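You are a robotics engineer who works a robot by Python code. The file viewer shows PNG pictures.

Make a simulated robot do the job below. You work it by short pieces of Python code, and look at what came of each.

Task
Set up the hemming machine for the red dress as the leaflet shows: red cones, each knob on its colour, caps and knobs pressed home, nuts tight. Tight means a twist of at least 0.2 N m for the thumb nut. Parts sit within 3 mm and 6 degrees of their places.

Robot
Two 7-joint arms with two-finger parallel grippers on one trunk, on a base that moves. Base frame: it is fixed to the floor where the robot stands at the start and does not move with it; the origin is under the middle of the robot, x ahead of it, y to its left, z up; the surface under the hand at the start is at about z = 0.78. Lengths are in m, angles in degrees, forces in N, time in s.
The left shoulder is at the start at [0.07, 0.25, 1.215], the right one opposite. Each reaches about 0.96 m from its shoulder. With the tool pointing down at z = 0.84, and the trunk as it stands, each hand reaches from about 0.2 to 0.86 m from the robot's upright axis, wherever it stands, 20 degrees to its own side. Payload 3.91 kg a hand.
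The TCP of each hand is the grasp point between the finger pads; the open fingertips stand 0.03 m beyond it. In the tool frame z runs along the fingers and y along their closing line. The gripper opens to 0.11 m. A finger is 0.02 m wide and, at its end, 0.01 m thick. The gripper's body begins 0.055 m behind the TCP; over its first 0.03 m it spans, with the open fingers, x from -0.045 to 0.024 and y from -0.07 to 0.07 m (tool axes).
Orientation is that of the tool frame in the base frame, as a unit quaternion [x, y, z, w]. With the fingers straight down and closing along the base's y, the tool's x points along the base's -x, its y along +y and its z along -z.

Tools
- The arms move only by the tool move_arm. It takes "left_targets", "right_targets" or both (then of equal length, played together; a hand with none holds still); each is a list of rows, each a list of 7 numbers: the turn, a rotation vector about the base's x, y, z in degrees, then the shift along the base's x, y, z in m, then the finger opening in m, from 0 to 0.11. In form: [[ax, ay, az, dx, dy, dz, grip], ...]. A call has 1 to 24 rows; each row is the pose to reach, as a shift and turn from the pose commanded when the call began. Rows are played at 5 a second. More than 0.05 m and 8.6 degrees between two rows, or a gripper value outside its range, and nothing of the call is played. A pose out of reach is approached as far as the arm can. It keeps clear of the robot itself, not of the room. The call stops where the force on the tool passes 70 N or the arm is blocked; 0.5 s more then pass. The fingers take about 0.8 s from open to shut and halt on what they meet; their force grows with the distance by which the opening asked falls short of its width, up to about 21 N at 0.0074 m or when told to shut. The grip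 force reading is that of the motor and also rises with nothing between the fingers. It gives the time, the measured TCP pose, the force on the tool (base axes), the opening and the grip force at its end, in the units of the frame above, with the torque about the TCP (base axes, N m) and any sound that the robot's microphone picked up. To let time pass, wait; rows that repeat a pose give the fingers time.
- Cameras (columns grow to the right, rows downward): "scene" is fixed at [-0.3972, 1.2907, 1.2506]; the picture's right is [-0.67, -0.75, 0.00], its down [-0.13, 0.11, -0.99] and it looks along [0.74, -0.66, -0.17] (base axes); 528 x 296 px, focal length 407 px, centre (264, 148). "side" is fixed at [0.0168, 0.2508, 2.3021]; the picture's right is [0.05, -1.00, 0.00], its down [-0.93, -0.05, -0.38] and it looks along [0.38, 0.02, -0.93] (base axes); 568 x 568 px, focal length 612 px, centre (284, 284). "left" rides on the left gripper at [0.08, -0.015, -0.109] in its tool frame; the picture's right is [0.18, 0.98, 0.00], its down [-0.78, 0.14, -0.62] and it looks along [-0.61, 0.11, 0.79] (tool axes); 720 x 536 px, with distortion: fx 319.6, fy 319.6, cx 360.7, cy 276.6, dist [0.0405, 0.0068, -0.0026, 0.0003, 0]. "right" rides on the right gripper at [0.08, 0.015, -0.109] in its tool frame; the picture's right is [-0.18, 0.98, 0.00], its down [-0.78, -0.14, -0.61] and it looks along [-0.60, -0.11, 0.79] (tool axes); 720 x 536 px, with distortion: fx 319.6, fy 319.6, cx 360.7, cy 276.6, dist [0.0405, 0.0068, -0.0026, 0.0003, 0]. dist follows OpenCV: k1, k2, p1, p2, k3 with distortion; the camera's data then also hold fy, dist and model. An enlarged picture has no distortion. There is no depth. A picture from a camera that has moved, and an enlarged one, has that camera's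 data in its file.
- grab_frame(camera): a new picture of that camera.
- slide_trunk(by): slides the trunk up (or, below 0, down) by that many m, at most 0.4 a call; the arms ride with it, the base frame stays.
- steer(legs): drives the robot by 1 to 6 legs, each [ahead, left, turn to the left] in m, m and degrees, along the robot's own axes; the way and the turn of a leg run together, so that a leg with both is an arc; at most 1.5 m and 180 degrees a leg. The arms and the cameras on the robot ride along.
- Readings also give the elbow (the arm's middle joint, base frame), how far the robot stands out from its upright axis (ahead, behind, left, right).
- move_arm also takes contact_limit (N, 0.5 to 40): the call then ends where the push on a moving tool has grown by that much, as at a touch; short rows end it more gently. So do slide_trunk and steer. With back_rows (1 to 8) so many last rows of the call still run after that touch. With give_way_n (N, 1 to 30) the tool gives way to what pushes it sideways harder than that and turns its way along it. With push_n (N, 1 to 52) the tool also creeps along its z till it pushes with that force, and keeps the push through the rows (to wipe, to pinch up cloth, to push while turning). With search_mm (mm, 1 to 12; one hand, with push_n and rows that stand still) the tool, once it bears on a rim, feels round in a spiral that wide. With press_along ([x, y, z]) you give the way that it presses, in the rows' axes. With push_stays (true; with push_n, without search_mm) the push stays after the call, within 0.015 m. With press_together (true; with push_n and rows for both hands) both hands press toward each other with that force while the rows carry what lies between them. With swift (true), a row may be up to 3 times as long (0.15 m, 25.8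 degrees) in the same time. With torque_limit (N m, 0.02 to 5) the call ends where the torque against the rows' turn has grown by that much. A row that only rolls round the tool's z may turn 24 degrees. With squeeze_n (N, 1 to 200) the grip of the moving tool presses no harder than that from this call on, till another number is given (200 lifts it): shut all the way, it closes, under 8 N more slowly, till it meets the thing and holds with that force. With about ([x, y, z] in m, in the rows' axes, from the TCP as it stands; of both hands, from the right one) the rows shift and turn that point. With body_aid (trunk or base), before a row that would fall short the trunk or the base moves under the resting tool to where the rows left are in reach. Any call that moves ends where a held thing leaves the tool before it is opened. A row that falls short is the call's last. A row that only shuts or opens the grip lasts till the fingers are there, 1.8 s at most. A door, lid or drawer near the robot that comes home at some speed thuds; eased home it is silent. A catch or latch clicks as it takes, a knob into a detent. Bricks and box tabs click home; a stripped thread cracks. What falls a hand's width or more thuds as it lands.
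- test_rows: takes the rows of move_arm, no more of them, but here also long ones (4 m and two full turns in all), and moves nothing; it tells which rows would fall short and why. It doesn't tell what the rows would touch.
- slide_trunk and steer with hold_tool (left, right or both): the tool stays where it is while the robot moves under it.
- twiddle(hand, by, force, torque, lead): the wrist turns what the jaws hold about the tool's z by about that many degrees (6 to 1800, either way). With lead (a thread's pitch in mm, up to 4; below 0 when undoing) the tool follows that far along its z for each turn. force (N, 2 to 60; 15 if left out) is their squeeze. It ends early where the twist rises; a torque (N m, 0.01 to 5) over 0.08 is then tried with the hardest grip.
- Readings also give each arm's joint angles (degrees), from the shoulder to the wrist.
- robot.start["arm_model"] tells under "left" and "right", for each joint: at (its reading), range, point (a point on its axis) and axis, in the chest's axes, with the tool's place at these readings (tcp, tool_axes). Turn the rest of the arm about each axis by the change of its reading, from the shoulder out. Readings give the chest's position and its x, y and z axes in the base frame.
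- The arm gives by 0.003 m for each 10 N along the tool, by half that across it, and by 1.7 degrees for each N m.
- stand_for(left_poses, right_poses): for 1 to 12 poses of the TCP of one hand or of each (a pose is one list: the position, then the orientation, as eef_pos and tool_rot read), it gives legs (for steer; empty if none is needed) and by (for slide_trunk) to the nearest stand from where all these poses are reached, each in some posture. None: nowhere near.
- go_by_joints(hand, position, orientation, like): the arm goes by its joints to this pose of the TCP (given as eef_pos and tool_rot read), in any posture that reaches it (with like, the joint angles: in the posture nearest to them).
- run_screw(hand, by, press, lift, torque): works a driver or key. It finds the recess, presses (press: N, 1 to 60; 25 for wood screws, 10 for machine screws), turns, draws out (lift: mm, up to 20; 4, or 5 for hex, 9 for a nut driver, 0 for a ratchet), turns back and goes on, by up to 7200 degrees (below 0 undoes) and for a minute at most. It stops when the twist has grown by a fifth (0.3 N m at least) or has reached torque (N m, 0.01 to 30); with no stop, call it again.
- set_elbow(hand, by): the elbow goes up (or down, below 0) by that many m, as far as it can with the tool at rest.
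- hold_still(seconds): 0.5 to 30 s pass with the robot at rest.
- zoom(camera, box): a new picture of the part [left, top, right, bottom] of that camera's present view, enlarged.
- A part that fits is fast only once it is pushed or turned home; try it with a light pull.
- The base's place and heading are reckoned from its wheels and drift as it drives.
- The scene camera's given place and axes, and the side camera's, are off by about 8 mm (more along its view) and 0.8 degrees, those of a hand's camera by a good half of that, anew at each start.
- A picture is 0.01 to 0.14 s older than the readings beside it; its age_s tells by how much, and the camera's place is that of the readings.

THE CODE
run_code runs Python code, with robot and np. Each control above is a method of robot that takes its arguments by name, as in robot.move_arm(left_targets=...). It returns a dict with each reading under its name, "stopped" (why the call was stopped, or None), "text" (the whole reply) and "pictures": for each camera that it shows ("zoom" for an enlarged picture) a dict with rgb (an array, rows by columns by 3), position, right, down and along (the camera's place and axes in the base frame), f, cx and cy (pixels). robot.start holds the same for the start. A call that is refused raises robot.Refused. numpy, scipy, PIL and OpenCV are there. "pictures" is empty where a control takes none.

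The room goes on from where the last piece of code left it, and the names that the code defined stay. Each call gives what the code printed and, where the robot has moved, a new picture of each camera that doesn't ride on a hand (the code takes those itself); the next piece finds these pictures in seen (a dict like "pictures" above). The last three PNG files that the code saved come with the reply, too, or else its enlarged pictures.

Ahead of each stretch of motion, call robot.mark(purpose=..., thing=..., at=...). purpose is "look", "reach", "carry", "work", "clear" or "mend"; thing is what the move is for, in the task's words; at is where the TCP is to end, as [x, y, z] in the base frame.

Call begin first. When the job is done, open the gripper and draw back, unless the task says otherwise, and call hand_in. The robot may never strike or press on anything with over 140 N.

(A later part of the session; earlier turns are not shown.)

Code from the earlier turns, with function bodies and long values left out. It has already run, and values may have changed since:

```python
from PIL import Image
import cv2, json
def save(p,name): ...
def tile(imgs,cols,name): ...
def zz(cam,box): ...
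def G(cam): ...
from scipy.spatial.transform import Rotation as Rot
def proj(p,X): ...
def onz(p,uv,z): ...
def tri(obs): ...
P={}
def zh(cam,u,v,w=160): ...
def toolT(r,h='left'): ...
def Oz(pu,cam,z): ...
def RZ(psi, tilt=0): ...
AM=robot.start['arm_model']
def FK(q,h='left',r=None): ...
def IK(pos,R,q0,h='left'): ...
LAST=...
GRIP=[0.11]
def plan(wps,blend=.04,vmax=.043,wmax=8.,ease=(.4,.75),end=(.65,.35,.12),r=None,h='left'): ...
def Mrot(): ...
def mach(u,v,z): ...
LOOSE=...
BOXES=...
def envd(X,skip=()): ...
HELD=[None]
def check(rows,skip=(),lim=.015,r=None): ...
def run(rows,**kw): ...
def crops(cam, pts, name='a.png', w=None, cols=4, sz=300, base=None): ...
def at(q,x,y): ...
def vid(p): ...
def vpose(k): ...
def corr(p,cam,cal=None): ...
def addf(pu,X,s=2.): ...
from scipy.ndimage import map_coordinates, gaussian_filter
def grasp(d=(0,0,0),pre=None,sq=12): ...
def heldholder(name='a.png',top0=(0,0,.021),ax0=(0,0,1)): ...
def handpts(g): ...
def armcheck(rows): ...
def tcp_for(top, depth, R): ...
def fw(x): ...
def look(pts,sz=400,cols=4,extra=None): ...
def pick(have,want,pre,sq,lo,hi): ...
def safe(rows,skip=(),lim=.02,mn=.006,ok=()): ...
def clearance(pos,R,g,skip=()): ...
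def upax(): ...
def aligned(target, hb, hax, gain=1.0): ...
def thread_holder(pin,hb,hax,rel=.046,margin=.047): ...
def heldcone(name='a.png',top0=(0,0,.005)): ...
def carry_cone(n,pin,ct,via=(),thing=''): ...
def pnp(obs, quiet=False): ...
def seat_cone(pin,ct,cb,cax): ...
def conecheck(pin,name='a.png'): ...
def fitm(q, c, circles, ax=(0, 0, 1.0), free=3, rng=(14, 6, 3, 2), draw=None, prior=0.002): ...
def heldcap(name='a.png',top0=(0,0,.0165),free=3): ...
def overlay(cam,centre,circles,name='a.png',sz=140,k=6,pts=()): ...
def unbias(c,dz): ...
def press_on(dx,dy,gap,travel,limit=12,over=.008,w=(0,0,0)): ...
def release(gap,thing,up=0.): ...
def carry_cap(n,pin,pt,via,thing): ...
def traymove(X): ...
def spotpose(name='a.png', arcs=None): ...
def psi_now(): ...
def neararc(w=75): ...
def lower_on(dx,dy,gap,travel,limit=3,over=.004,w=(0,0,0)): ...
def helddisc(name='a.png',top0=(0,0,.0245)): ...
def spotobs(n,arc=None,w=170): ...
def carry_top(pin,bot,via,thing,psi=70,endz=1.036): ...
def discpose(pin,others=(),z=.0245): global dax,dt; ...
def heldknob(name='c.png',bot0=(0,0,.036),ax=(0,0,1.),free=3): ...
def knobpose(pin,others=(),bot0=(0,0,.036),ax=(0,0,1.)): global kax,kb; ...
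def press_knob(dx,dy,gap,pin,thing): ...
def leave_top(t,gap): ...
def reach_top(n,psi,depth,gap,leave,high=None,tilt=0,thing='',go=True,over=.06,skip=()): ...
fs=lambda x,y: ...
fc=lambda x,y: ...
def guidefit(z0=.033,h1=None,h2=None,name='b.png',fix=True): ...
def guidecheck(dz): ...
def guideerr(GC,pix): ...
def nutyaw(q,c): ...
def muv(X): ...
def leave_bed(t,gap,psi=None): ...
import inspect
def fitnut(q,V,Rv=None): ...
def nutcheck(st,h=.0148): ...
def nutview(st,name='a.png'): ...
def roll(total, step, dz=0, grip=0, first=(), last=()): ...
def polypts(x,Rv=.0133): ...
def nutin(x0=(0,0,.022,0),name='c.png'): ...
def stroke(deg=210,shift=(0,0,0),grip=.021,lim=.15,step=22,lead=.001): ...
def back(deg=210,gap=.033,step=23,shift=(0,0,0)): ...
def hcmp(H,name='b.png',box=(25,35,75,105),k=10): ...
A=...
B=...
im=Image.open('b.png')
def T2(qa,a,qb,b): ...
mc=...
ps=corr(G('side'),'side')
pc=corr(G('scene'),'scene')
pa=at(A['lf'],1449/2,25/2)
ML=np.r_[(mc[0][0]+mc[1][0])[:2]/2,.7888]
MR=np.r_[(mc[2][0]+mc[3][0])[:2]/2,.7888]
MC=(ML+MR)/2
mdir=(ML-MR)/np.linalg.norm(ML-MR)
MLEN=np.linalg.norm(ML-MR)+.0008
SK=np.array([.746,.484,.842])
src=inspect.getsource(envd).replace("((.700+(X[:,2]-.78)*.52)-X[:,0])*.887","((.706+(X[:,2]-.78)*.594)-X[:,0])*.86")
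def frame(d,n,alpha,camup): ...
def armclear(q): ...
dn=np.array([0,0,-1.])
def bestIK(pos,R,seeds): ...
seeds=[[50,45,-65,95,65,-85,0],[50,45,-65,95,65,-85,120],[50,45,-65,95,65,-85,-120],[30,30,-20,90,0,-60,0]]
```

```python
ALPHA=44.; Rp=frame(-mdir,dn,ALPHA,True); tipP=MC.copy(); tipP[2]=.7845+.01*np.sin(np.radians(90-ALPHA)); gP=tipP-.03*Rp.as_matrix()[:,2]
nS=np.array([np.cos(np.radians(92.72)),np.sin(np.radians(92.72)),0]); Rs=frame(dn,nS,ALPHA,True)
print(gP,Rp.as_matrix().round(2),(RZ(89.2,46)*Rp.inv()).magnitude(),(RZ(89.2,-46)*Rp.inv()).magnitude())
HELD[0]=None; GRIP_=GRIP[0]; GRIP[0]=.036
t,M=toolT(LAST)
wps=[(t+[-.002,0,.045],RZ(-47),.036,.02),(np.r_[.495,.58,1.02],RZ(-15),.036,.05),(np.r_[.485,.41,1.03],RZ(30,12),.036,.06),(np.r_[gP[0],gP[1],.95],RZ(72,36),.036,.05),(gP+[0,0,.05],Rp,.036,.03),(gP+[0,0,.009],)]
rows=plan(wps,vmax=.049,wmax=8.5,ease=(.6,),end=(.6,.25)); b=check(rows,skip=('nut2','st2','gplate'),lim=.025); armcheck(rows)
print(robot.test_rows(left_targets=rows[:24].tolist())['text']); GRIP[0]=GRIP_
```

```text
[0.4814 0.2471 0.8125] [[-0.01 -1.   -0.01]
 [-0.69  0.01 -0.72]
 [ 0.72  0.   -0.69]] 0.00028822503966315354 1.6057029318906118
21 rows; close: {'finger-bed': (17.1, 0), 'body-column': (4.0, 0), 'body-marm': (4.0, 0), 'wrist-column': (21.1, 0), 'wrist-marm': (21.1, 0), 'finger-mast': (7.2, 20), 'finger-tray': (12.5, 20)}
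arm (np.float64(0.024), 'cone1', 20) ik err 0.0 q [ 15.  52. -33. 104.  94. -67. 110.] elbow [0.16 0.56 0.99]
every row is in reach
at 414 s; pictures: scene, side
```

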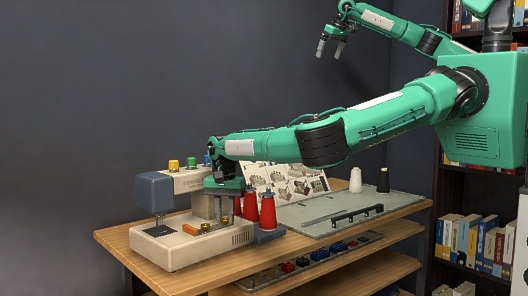

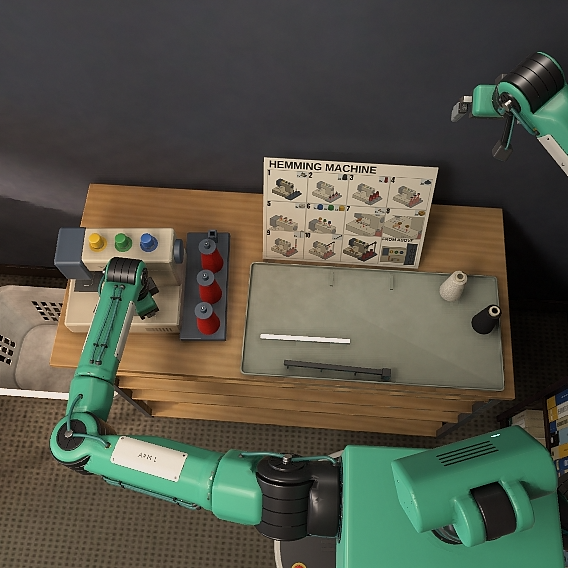

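```python
release(.036,'second thumb nut')
t,M=toolT(LAST)
wps=[(t+[-.002,0,.045],RZ(-47),.036,.02),(np.r_[.495,.58,1.02],RZ(-15),.036,.05),(np.r_[.485,.41,1.03],RZ(30,12),.036,.06),(np.r_[gP[0],gP[1],.95],RZ(72,36),.036,.05),(gP+[0,0,.055],Rp,.036,.03),(gP+[0,0,.012],)]
rows=plan(wps,vmax=.049,wmax=8.5,ease=(.6,),end=(.65,.35,.12)); assert len(rows)<=24
robot.mark(purpose='reach',thing='mast',at=gP.tolist()); r=run(rows)
p=G('left'); save(p,'a.png'); save(zz('scene',[215,140,350,250]),'b.png'); save(zz('side',[180,270,330,400]),'c.png')
```

```text
t 414.4 stop None pos [0.5198 0.6249 0.8895] psi -56.5 z [-0.006  0.001 -1.   ] gap 0.0356 gf 0.0 F [0.0, 0.3, -0.1] M [-0.01, 0.0, -0.03] elb [0.15 0.63 1.13] q [ 33.  74. -40.  84.  77. -83. -52.]
    left joints allow a turn about the tool's z of: [120.0, -250.0]
t 419.2 stop None pos [0.48   0.2447 0.8232] psi 88.9 z [-0.018 -0.72  -0.694] gap 0.0356 gf 0.0 F [-0.4, -0.8, -0.2] M [0.01, -0.02, 0.0] elb [0.17 0.57 1.01] q [ 20.  56. -41. 104.  98. -62. 110.]
    left joints allow a turn about the tool's z of: [280.0, -60.0]
at 419 s; pictures: scene, side, a.png, b.png, c.png
```

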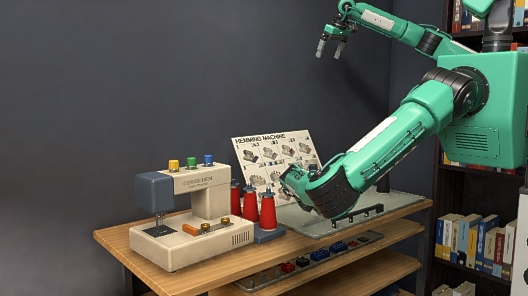

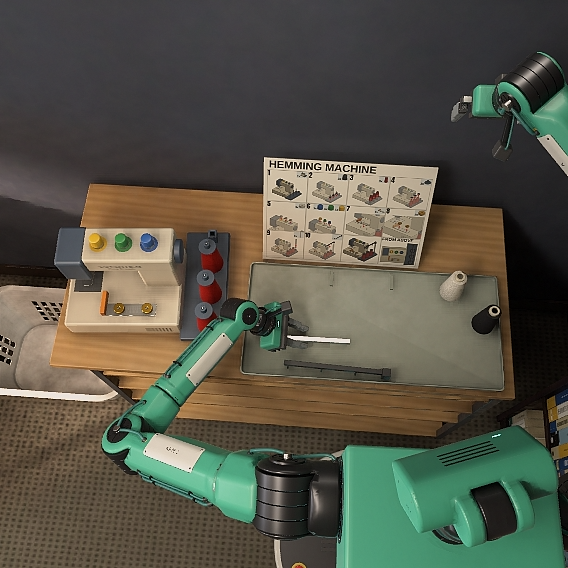

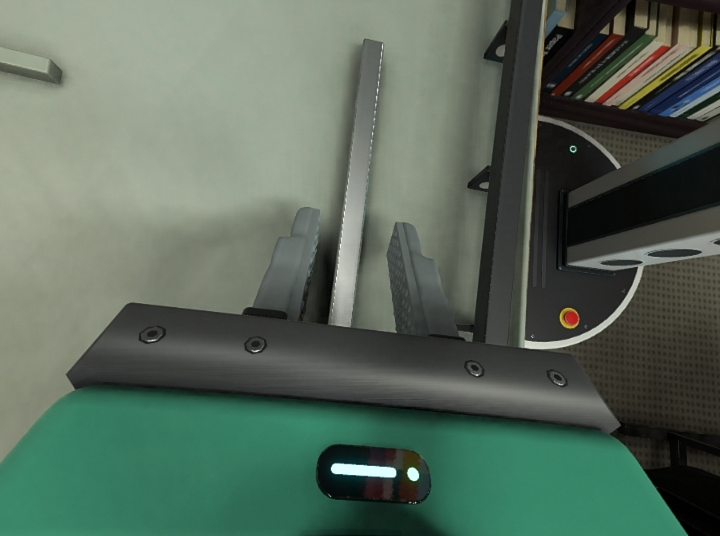

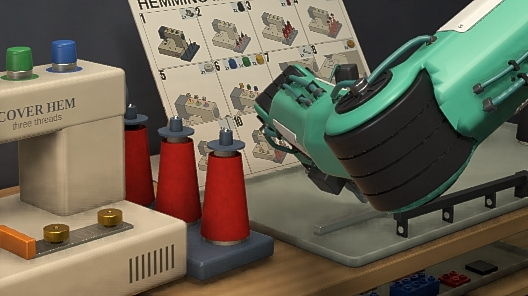

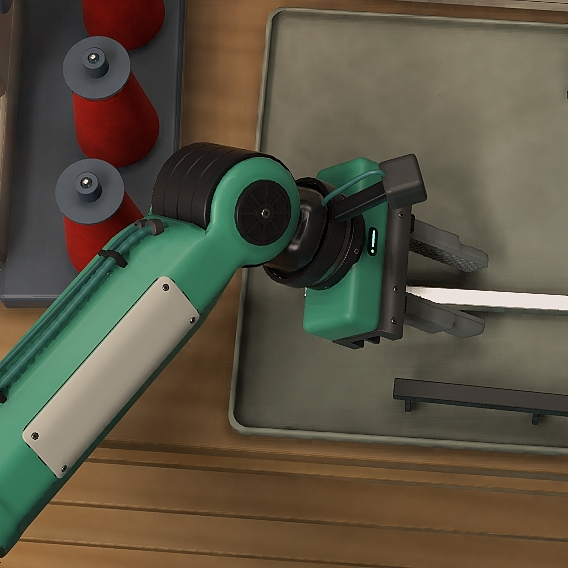

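```python
P['m3']=np.r_[mc[2][0][:2],.7945]; P['m4']=np.r_[mc[3][0][:2],.7945]
Q=look([],extra={'end':(P['m3']+P['m4'])/2,'mid':MC+[0,-.02,.0057],'near':MC+[0,.03,.0057]},sz=480,cols=3)
```

```text
at 419 s; pictures: a.png, b.png
```

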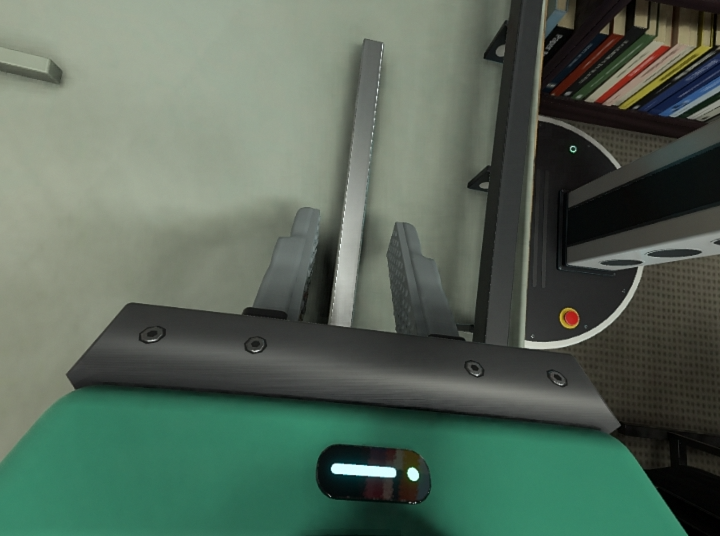

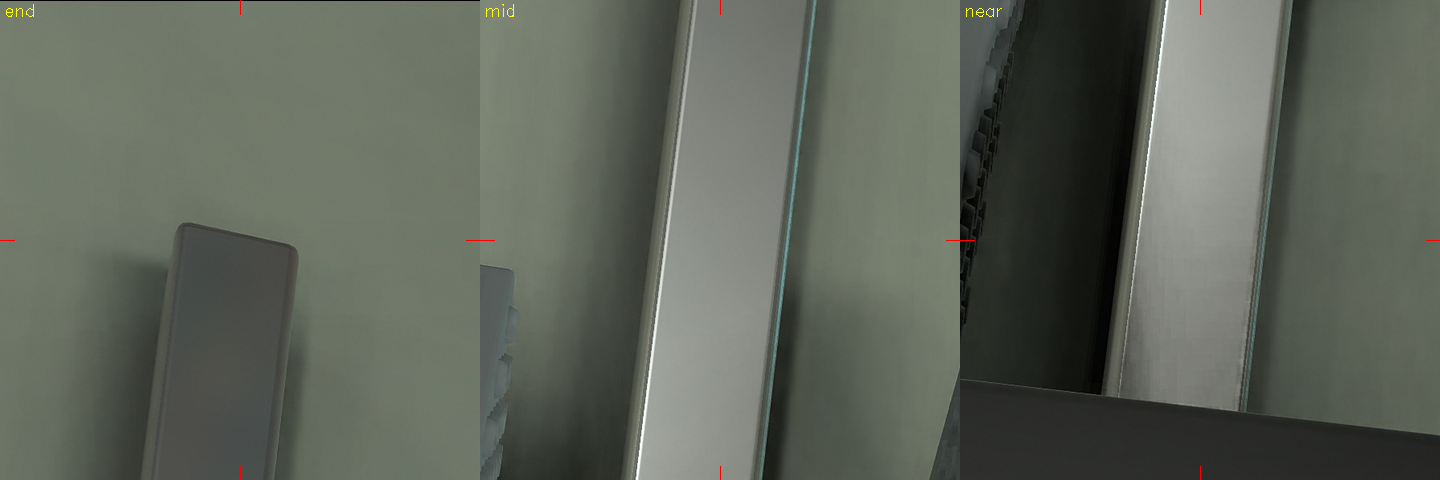

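```python
pts={'end':[(177,221),(299,246),(297,300),(277,470)],'mid':[(690,30),(638,470),(813,30),(765,470)],'near':[(1162,30),(1119,390),(1291,30),(1247,405)]}
for k,v in pts.items():
    print(k,[Oz(at(Q[k],*uv),'left',.7943).round(4) for uv in v])
t,M=toolT(LAST); tt,RR=vpose(vid(Q['end'])); print(t,tt); 
cor=np.array([[sx*.01,sy*.0178,.03] for sx in(-1,1) for sy in(-1,1)]); print(tt+RR.apply(cor))
q,d=overlay('side',tt+RR.apply([0,0,.02]),[],'a.png',sz=200,k=4,pts=list(tt+RR.apply(np.array([[sx*.01,sy*yy,.03] for sx in(-1,1) for sy in(-1,1) for yy in(.0178,.0278)]))))
```

```text
end [array([0.4856, 0.1105, 0.7943]), array([0.4739, 0.1104, 0.7943]), array([0.4736, 0.1161, 0.7943]), array([0.4739, 0.1338, 0.7943])]
mid [array([0.4857, 0.1865, 0.7943]), array([0.486 , 0.227 , 0.7943]), array([0.4747, 0.1846, 0.7943]), array([0.475 , 0.2255, 0.7943])]
near [array([0.4863, 0.238 , 0.7943]), array([0.4865, 0.2687, 0.7943]), array([0.4752, 0.2367, 0.7943]), array([0.4757, 0.2689, 0.7943])]
[0.48   0.2447 0.8232] [0.4804 0.2446 0.8236]
[[0.4978 0.2297 0.7955]
 [0.4622 0.2303 0.7957]
 [0.4976 0.2158 0.8099]
 [0.462  0.2165 0.8101]]
at 419 s; pictures: a.png
```

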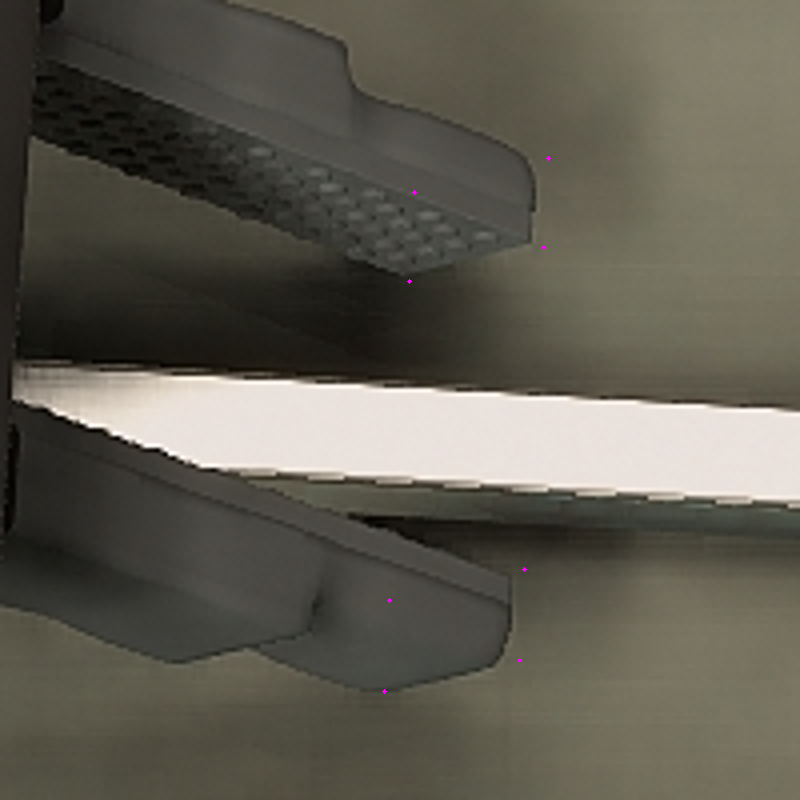

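```python
d=np.array([.0006,-.0015,-.0105])
r=run([[0,0,0,*(d*.4),.030],[0,0,0,*(d*.8),.026],[0,0,0,*d,.024]],contact_limit=4)
t,M=toolT(LAST); print(t+np.array([[-.01,0,.03]])@M.T)
if not r['stopped'] and abs(r['left_ft_force'][2])<2.5:
    r=grasp(sq=200)
Q=look([],extra={'end':(P['m3']+P['m4'])/2,'mid':MC+[0,-.02,.0057],'near':MC+[0,.02,.0057]},sz=480,cols=3)
tt,RR=vpose(vid(Q['end']))
q,d=overlay('side',tt+RR.apply([0,0,.02]),[],'c.png',sz=200,k=4,pts=list(tt+RR.apply(np.array([[sx*.01,sy*yy,.03] for sx in(-1,1) for sy in(-1,1) for yy in(.0058,.0158)]))))
```

```text
t 421.0 stop None pos [0.4819 0.242  0.8136] psi 88.9 z [-0.019 -0.716 -0.697] gap 0.0235 gf 0.1 F [0.3, 0.1, 0.1] M [0.03, 0.01, 0.0] elb [0.17 0.57 1.01] q [ 20.  55. -42. 102.  97. -62. 109.]
    left joints allow a turn about the tool's z of: [280.0, -60.0]
[[0.4814 0.2275 0.7855]]
t 421.6 stop None pos [0.4814 0.2442 0.8127] psi 89.0 z [-0.017 -0.719 -0.694] gap 0.0108 gf 21.2 F [0.3, 0.5, 1.3] M [0.08, -0.02, -0.03] elb [0.17 0.57 1.01] q [ 20.  55. -42. 102.  97. -62. 109.]
    left joints allow a turn about the tool's z of: [280.0, -60.0]
at 422 s; pictures: scene, side, a.png, b.png, c.png
```

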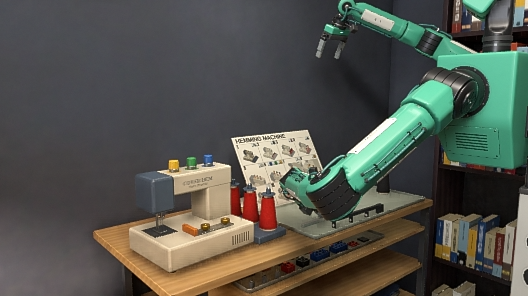

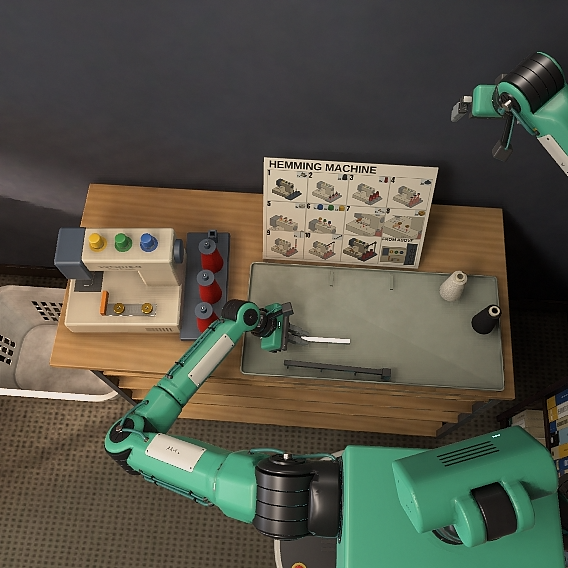

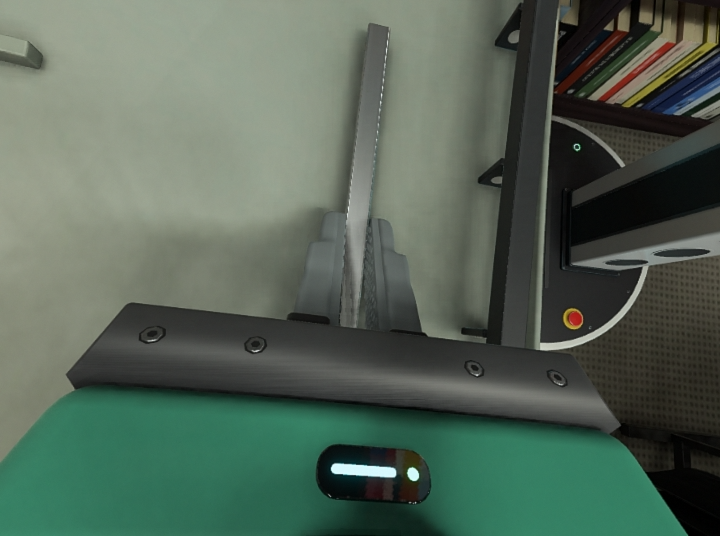

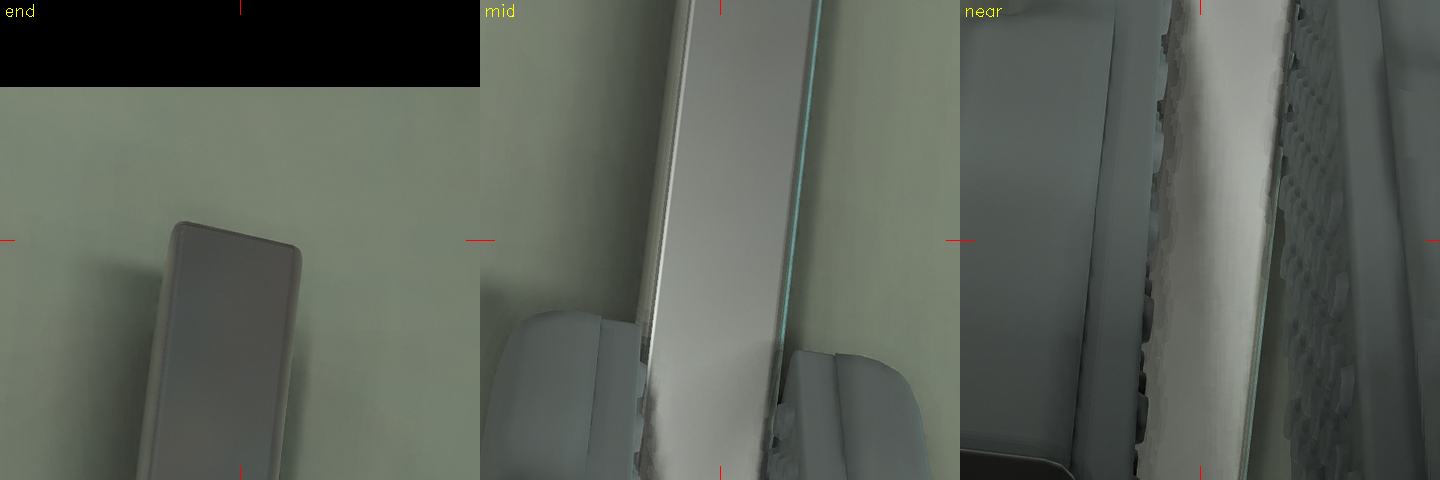

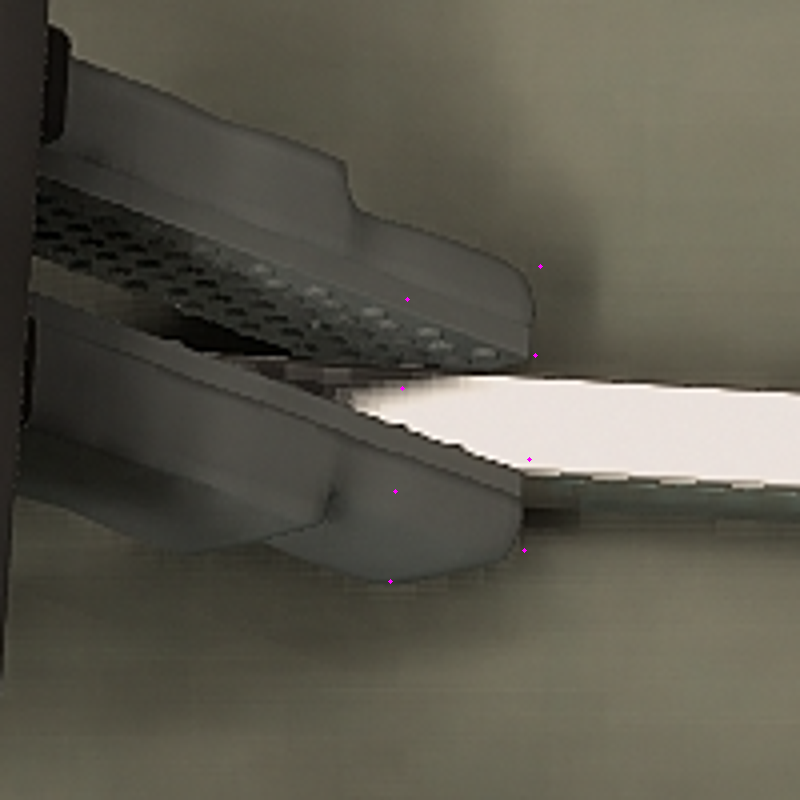

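```python
tt,RR=vpose(vid(Q['end'])); Mt=RR.as_matrix()
e1=Oz(at(Q['end'],174,220),'left',.7943); e2=Oz(at(Q['end'],303,248),'left',.7943); n1=Oz(at(Q['mid'],668,200),'left',.7943); n2=Oz(at(Q['mid'],799,200),'left',.7943); print(e1,e2,n1,n2)
foot=np.r_[((e1+e2)/2)[:2],.7886]; dm=foot-np.r_[((n1+n2)/2)[:2],.7886]; dm/=np.linalg.norm(dm)
FB=Mt.T@(foot-tt); FA=Mt.T@dm; FN=Mt.T@dn; print(FB,FA,FN)
def mastpts(FB,FA,FN,L=.23,w=.0058):
    C=np.cross(FA,FN); return np.array([FB-FA*s+FN*a*w+C*b*w for s in np.linspace(0,L,24) for a in(-1,1) for b in(-1,1)])
BOXES.pop('mast',None); HELD[0]=mastpts(FB,FA,FN)
def mastpose(FA,FN):
    A=np.stack([FA,FN,np.cross(FA,FN)],1); B=np.stack([dn,nS,np.cross(dn,nS)],1); return Rot.from_matrix(B@A.T)
Rs=mastpose(FA,FN); t,M=toolT(LAST); R0=Rot.from_matrix(M); w=(Rs*R0.inv()).as_rotvec(); Rk=lambda k:Rot.from_rotvec(w*k)*R0
g=SK+[0,0,.009]-Rs.apply(FB); print(g,np.degrees(w))
wps=[(t+[0,0,.045],None,0,.03),(np.r_[.53,.265,.975],Rk(.35),0,.06),(np.r_[.68,.37,1.04],Rk(.8),0,.06),(g+[-.004,-.008,.045],Rs,0,.04),(g,)]
rows=plan(wps,vmax=.04,wmax=7.5); b=check(rows,lim=.03); armcheck(rows)
print(robot.test_rows(left_targets=rows[:24].tolist())['text'])
print('seated',clearance(g-[0,0,.045],Rs,.03))
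```

```text
[0.4855 0.1105 0.7943] [0.4739 0.1106 0.7943] [0.4857 0.2027 0.7943] [0.4748 0.201  0.7943]
[ 0.0748 -0.0007  0.1128] [ 0.6948 -0.0111  0.7191] [-0.7192 -0.0054  0.6948]
[0.748  0.4595 0.9841] [90.0323  1.7953  2.4107]
17 rows; close: {'finger-tray': (7.5, 0), 'body-tarm': (23.3, 0), 'wrist-cap1': (24.7, 0), 'wrist-pin1': (26.8, 0), 'held-tray': (5.2, 0), 'held-socket': (11.0, 16)}
arm (np.float64(0.029), 'cap1', 0) ik err 0.0 q [  77.   33.  -81.   57.   40. -105.  112.] elbow [0.41 0.45 1.16]
every row is in reach
seated (np.float64(0.009178468441156884), 'cam-leaflet')
at 422 s; pictures: scene, side
```

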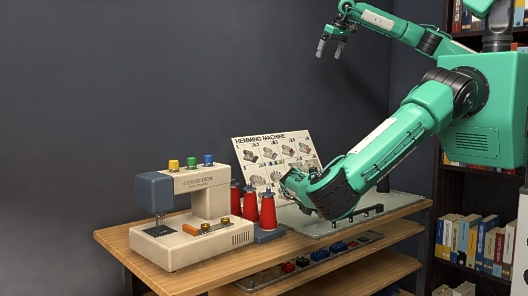

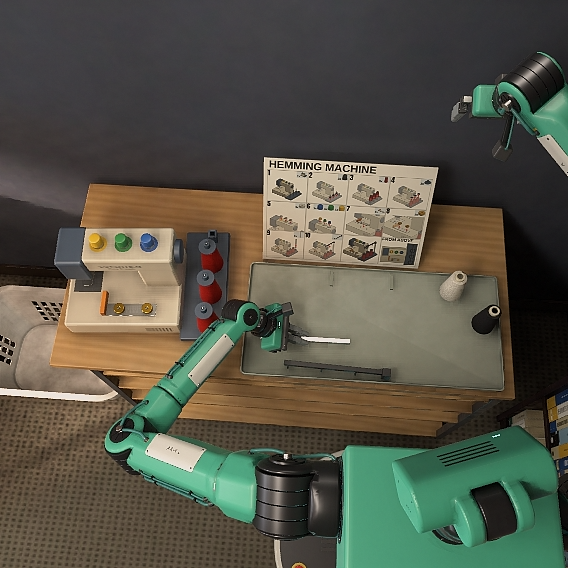

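```python
robot.mark(purpose='carry',thing='mast',at=(g-[0,0,.045]).tolist()); r=run(rows)
p=G('left'); save(p,'a.png'); vid(p)
ZS=zh('left',378,45,120); save(ZS,'b.png')
qs,d=overlay('side',SK+[0,0,.01],[],'c.png',sz=160,k=5,pts=[P[k] for k in('sk1','sk2','sk3','sk4')])
```

```text
t 425.5 stop None pos [0.7471 0.4604 0.9848] psi 92.7 z [-0.038  0.693 -0.72 ] gap 0.0108 gf 21.2 F [-0.1, -0.6, -0.2] M [-0.02, 0.01, 0.0] elb [0.41 0.46 1.19] q [  83.   34.  -93.   58.   50. -101.  116.]
    left joints allow a turn about the tool's z of: [290.0, -60.0]
at 425 s; pictures: scene, side, a.png, b.png, c.png
```

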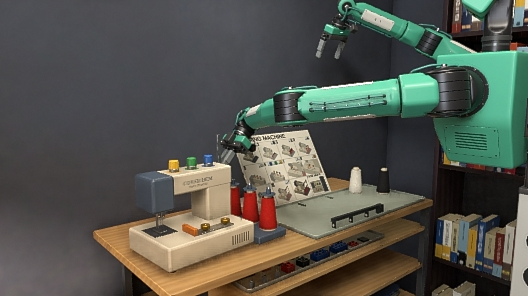

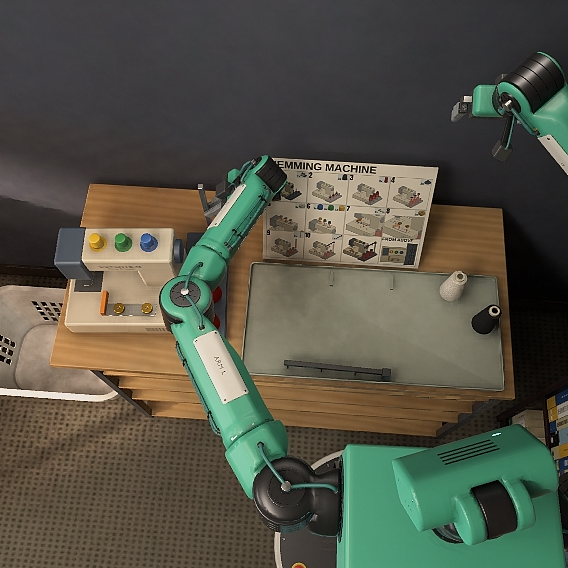

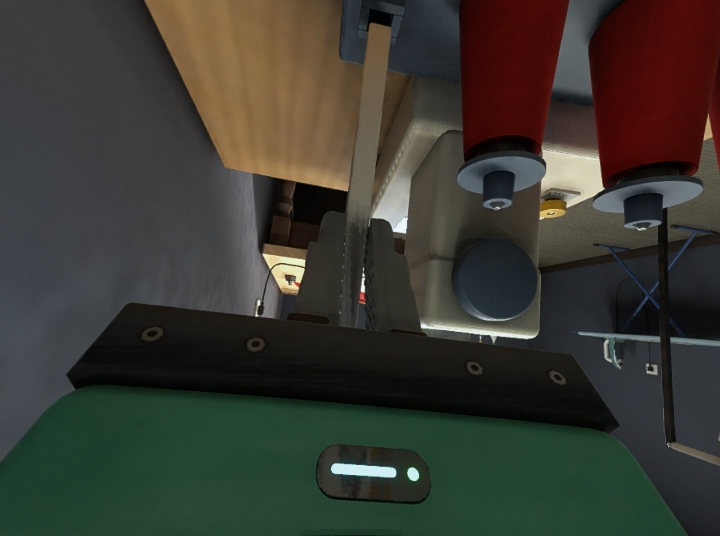

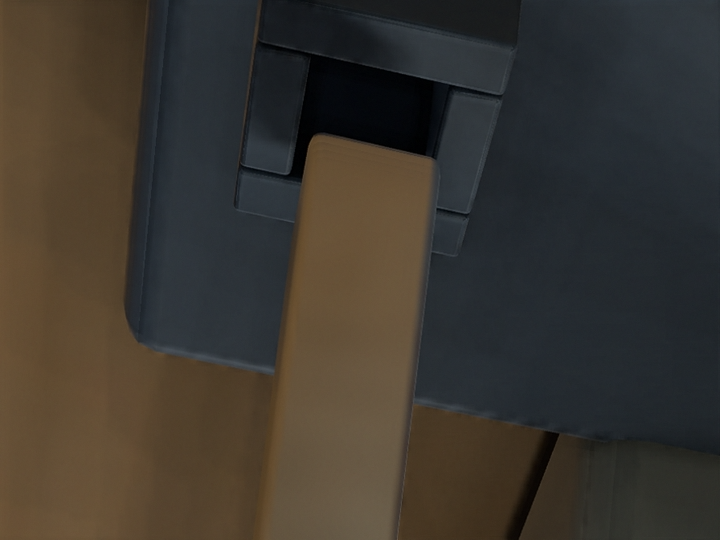

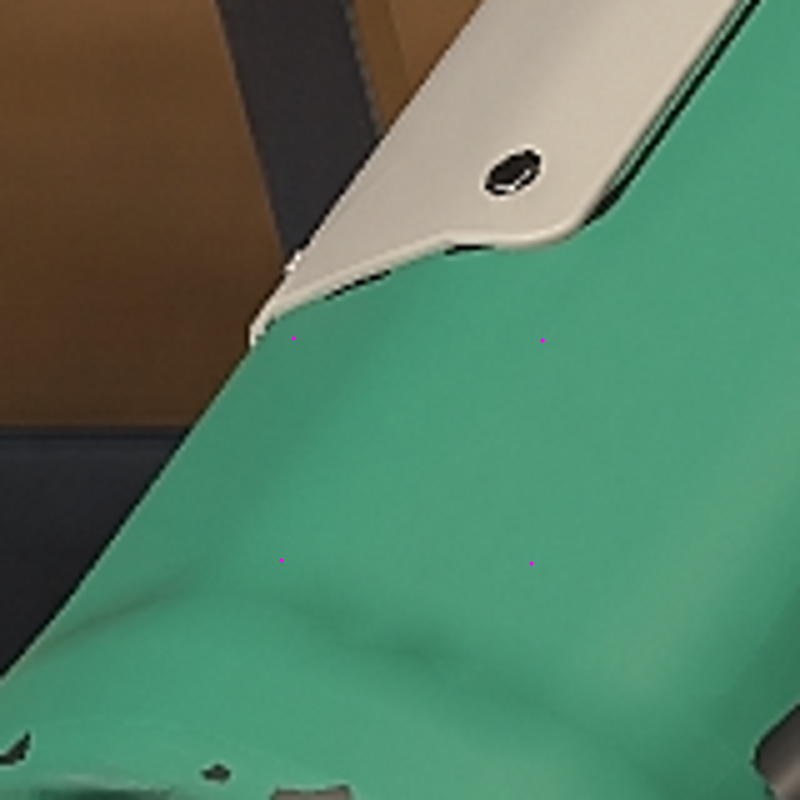

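```python
Q=look(['pin2','pin3'],sz=300)
def bright(p,name,k=2,box=None,gam=.55):
    im=(255*(p['rgb']/255.)**gam).astype(np.uint8); im=Image.fromarray(im)
    if box: im=im.crop(box)
    im.resize((im.width*k,im.height*k),Image.BICUBIC).save(name)
ZS=zh('left',378,45,120); bright(ZS,'a.png',3,(200,0,560,280))
t,M=toolT(LAST); top=t+M@(FB-FA*.23)
q1,d1=overlay('side',top,[],'c.png',sz=100,k=6,pts=[top+M@(FN*a+np.cross(FA,FN)*b)*.0058 for a in(-1,1) for b in(-1,1)])
q2,d2=overlay('scene',top,[],'c.png',sz=100,k=6,pts=[top+M@(FN*a+np.cross(FA,FN)*b)*.0058 for a in(-1,1) for b in(-1,1)])
tile([d1,d2],2,'c.png')
```

```text
at 425 s; pictures: b.png, a.png, c.png
```

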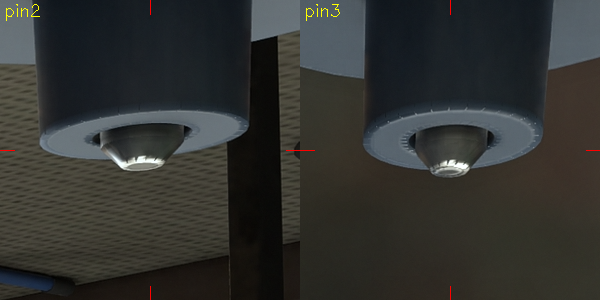

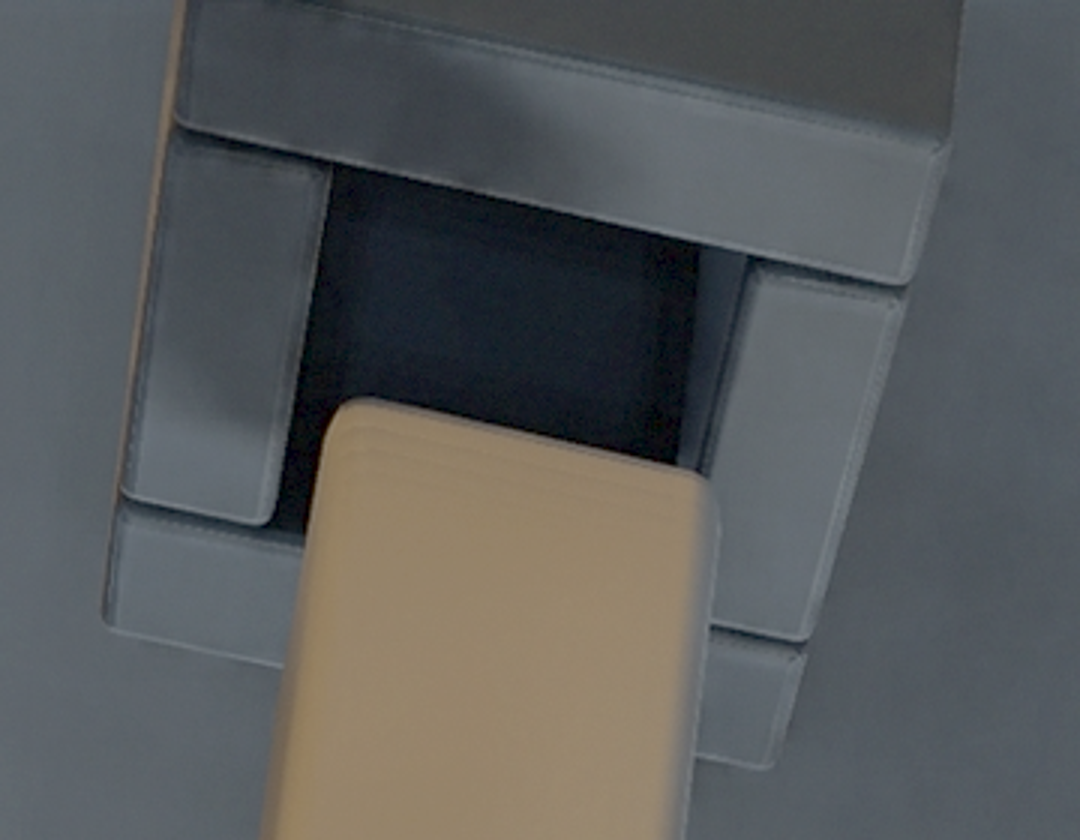

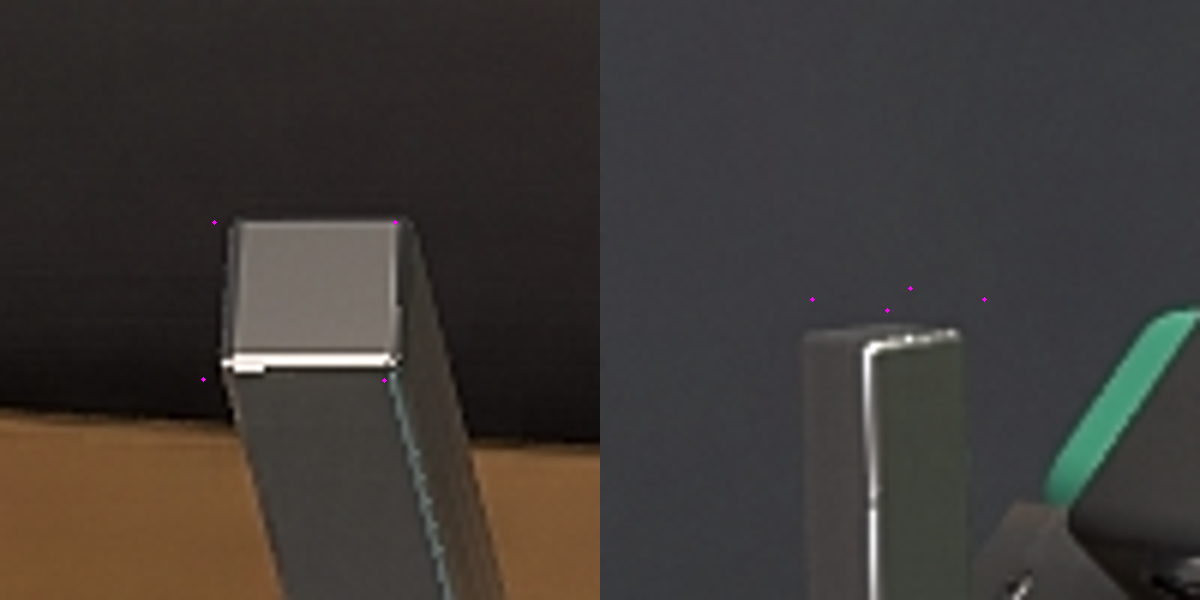

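```python
Mm=Mrot(); S=lambda a,b:SK+Mm@np.array([a,b,0])
c3=lambda x,y:(ZS,(200+x/3,y/3))
obs=[('pin2',at(Q['pin2'],143,166),2),('pin3',at(Q['pin3'],450,172),2),(S(-.011,-.011),c3(951,135),1.5),(S(.011,.011),c3(101,630),1.5),(S(-.011,.011),c3(780,773),1.5),
     (S(.011,-.0064),c3(170,123),2),(S(-.011,-.0064),c3(914,288),2),(S(.011,.0064),c3(117,503),2),(S(-.011,.0064),c3(809,645),2)]
pnp(obs); t,M=toolT(LAST); print('foot-SK mm',(t+M@FB-SK)@Mm*1000,'axis',M@FA,'n',(M@FN)@Mm)
topm,e=tri([(q1,(315/6,293/6)),(q2,((884-600)/6,335/6))]); print('top',(topm-SK)@Mm*1000,e,'pred',(t+M@(FB-FA*.23)-SK)@Mm*1000)
for uv in[(332,168),(745,258),(268,528)]: print((Oz(c3(*uv),'left',.842)-SK)@Mm*1000)
zf=(t+M@FB)[2]
for uv in[(330,392),(722,474)]: print('foot edge',[((Oz(c3(*uv),'left',z)-SK)@Mm*1000).round(1) for z in(zf-.001,zf,zf+.001)])
```

```text
pnp [-0.08  0.1   0.03] [ 0.8 -1.  -1.5] res mm [0.23 0.1  0.27 0.31 0.38 0.33 0.24 0.31 0.18]
foot-SK mm [ 0.4375 -0.7098  8.0956] axis [ 0.0027 -0.003  -1.    ] n [ 0.0043  1.     -0.0031]
top [  1.6697   0.6699 236.0066] [0.0, 0.0] pred [ -0.139    0.0107 238.0938]
[ 6.4238 -6.0798  0.    ]
[-6.1076 -6.1529  0.    ]
[6.4842 6.2579 0.    ]
foot edge [array([ 5.7, -5.8,  7.1]), array([ 5.7, -6.7,  8.1]), array([ 5.8, -7.7,  9.1])]
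foot edge [array([-6.2, -5.9,  7.1]), array([-6. , -6.9,  8.1]), array([-5.9, -7.8,  9.1])]
at 425 s; pictures: none, as the robot has not moved
```

```python
def mastedges(name='a.png'):
    t,M=toolT(LAST); mid=t+M@(FB-FA*.115); u,v=proj(corr(G('side'),'side'),mid)[0]
    p=zz('side',[u-32,v-32,u+32,v+32]); q=corr(p,'side'); d=p['rgb'].copy()
    for a,b in((-1,1),(-1,-1),(1,-1)):
        for uv in proj(q,np.array([S(a*.0057,b*.0057)+[0,0,z] for z in np.arange(0,.24,.01)])): cv2.circle(d,(int(uv[0]),int(uv[1])),0,(255,0,255),1)
    Image.fromarray(d).resize((1136,1136),Image.BICUBIC).save(name); return q
qm=mastedges()
```

```text
at 425 s; pictures: a.png
```

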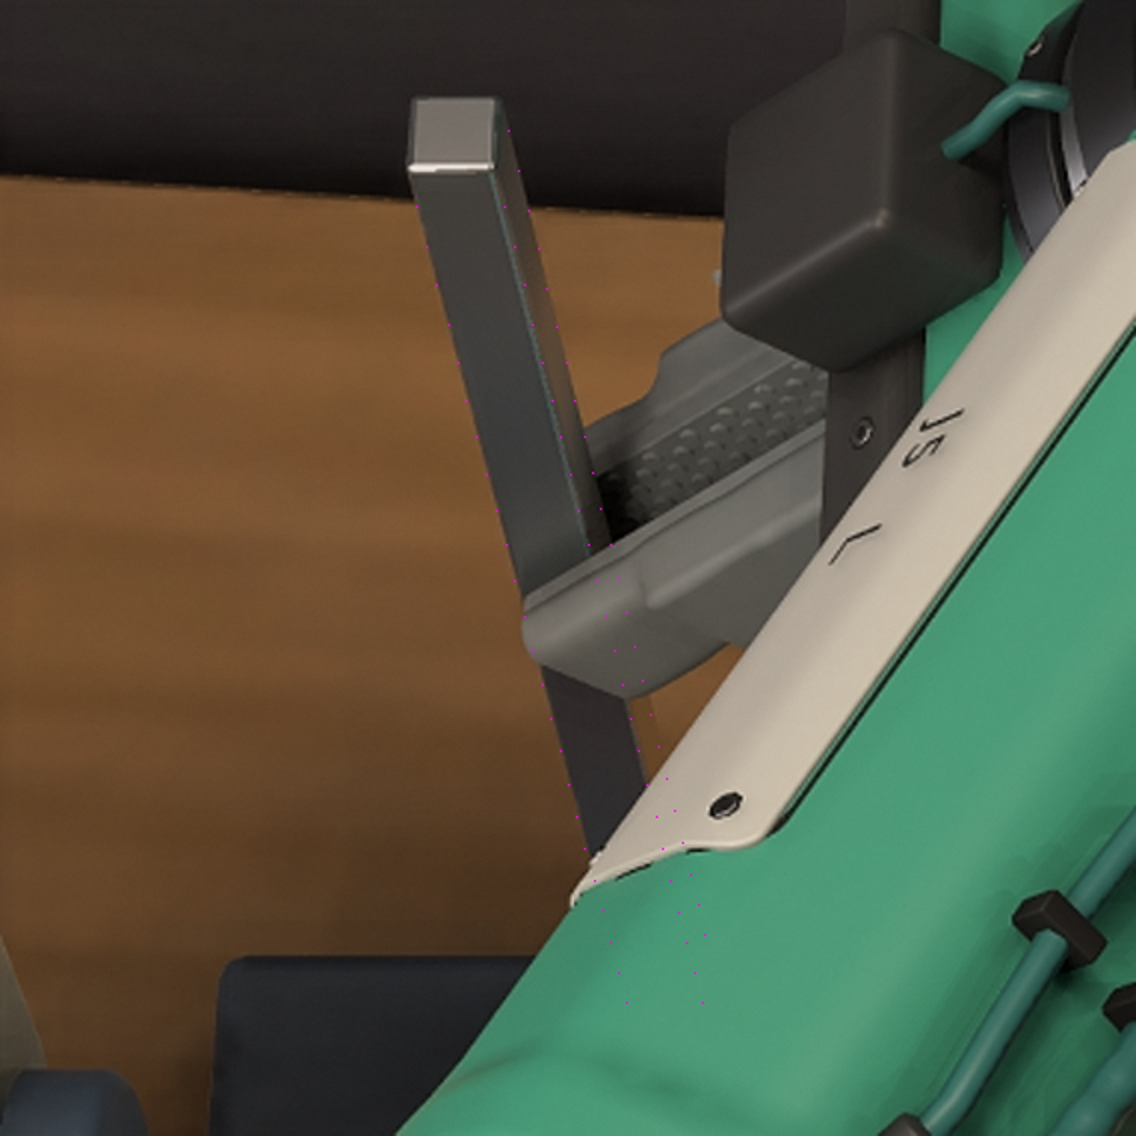

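```python
def edgeoff(q,a,b,zs,rng=8):
    im=np.log(gaussian_filter(q['rgb'].astype(float),(.7,.7,0))+12); out=[]
    for z in zs:
        s=np.arange(-2.2,2.21,.05); G_=0
        for dz in np.linspace(-.004,.004,9):
            uv=proj(q,np.array([S(a*.0057,b*.0057+k/1000)+[0,0,z+dz] for k in s]))
            G_=G_+np.stack([map_coordinates(im[...,k],[uv[:,1]-.5,uv[:,0]-.5],order=1) for k in range(3)],-1)
        g=np.linalg.norm(np.gradient(G_,axis=0),axis=1); j=g.argmax(); lo,hi=max(j-8,0),j+9; w=np.clip(g[lo:hi]-g[j]*.5,0,None); out.append((s[lo:hi]*w).sum()/w.sum())
    return np.array(out).round(2)
zs=[.056,.065,.075,.085,.095,.15,.16,.17,.18,.19,.2,.21]
print(zs); print('left',edgeoff(qm,-1,1,zs)); print('mid ',edgeoff(qm,-1,-1,zs)); print('rght',edgeoff(qm,1,-1,[.085,.09,.17,.18,.19,.2,.21,.22]))
```

```text
[0.056, 0.065, 0.075, 0.085, 0.095, 0.15, 0.16, 0.17, 0.18, 0.19, 0.2, 0.21]
left [-0.41 -0.46 -0.4  -0.4  -0.38 -0.21 -0.21 -0.16 -0.15 -0.11 -0.11 -0.06]
mid  [-1.99  0.79  0.4   0.43  0.49 -0.22 -0.06  0.8   0.82  0.87  0.9   0.95]
rght [-1.8  -1.87 -0.14 -0.11 -0.05 -0.03 -0.26 -0.1 ]
at 425 s; pictures: none, as the robot has not moved
```

```python
d=Mm@np.array([.0001,.0007,0])
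r=run([[0,0,0,*(d*.7+[0,0,-.0025]),0],[0,0,0,*(d+[0,0,-.005]),0]],contact_limit=3)
def footview():
    global ZS,qm
    ZS=zh('left',378,45,120); bright(ZS,'b.png',3,(200,0,560,280)); qm=mastedges(); zs=np.array([.056,.065,.075,.085,.15,.16,.17,.18,.19,.2]); o=edgeoff(qm,-1,1,zs); print(o,np.polyfit(zs,o,1))
    t,M=toolT(LAST); top=t+M@(FB-FA*.23); q2,d2=overlay('scene',top,[],'c.png',sz=100,k=6,pts=[S(a*.0057,b*.0057)+[0,0,z] for a,b in((1,1),(-1,-1)) for z in np.arange(.17,.245,.005)]); return q2
q2=footview()
```

```text
t 426.2 stop None pos [0.748  0.4599 0.9784] psi 92.6 z [-0.038  0.692 -0.721] gap 0.0108 gf 20.9 F [0.0, 0.1, 0.0] M [-0.01, 0.01, -0.01] elb [0.41 0.46 1.18] q [  82.   34.  -93.   58.   50. -101.  116.]
    left joints allow a turn about the tool's z of: [290.0, -60.0]
[-1.02 -1.02 -0.99 -1.02 -0.77 -0.79 -0.71 -0.66 -0.62 -0.62] [ 3.0297 -1.2252]
at 426 s; pictures: scene, side, b.png, a.png, c.png
```

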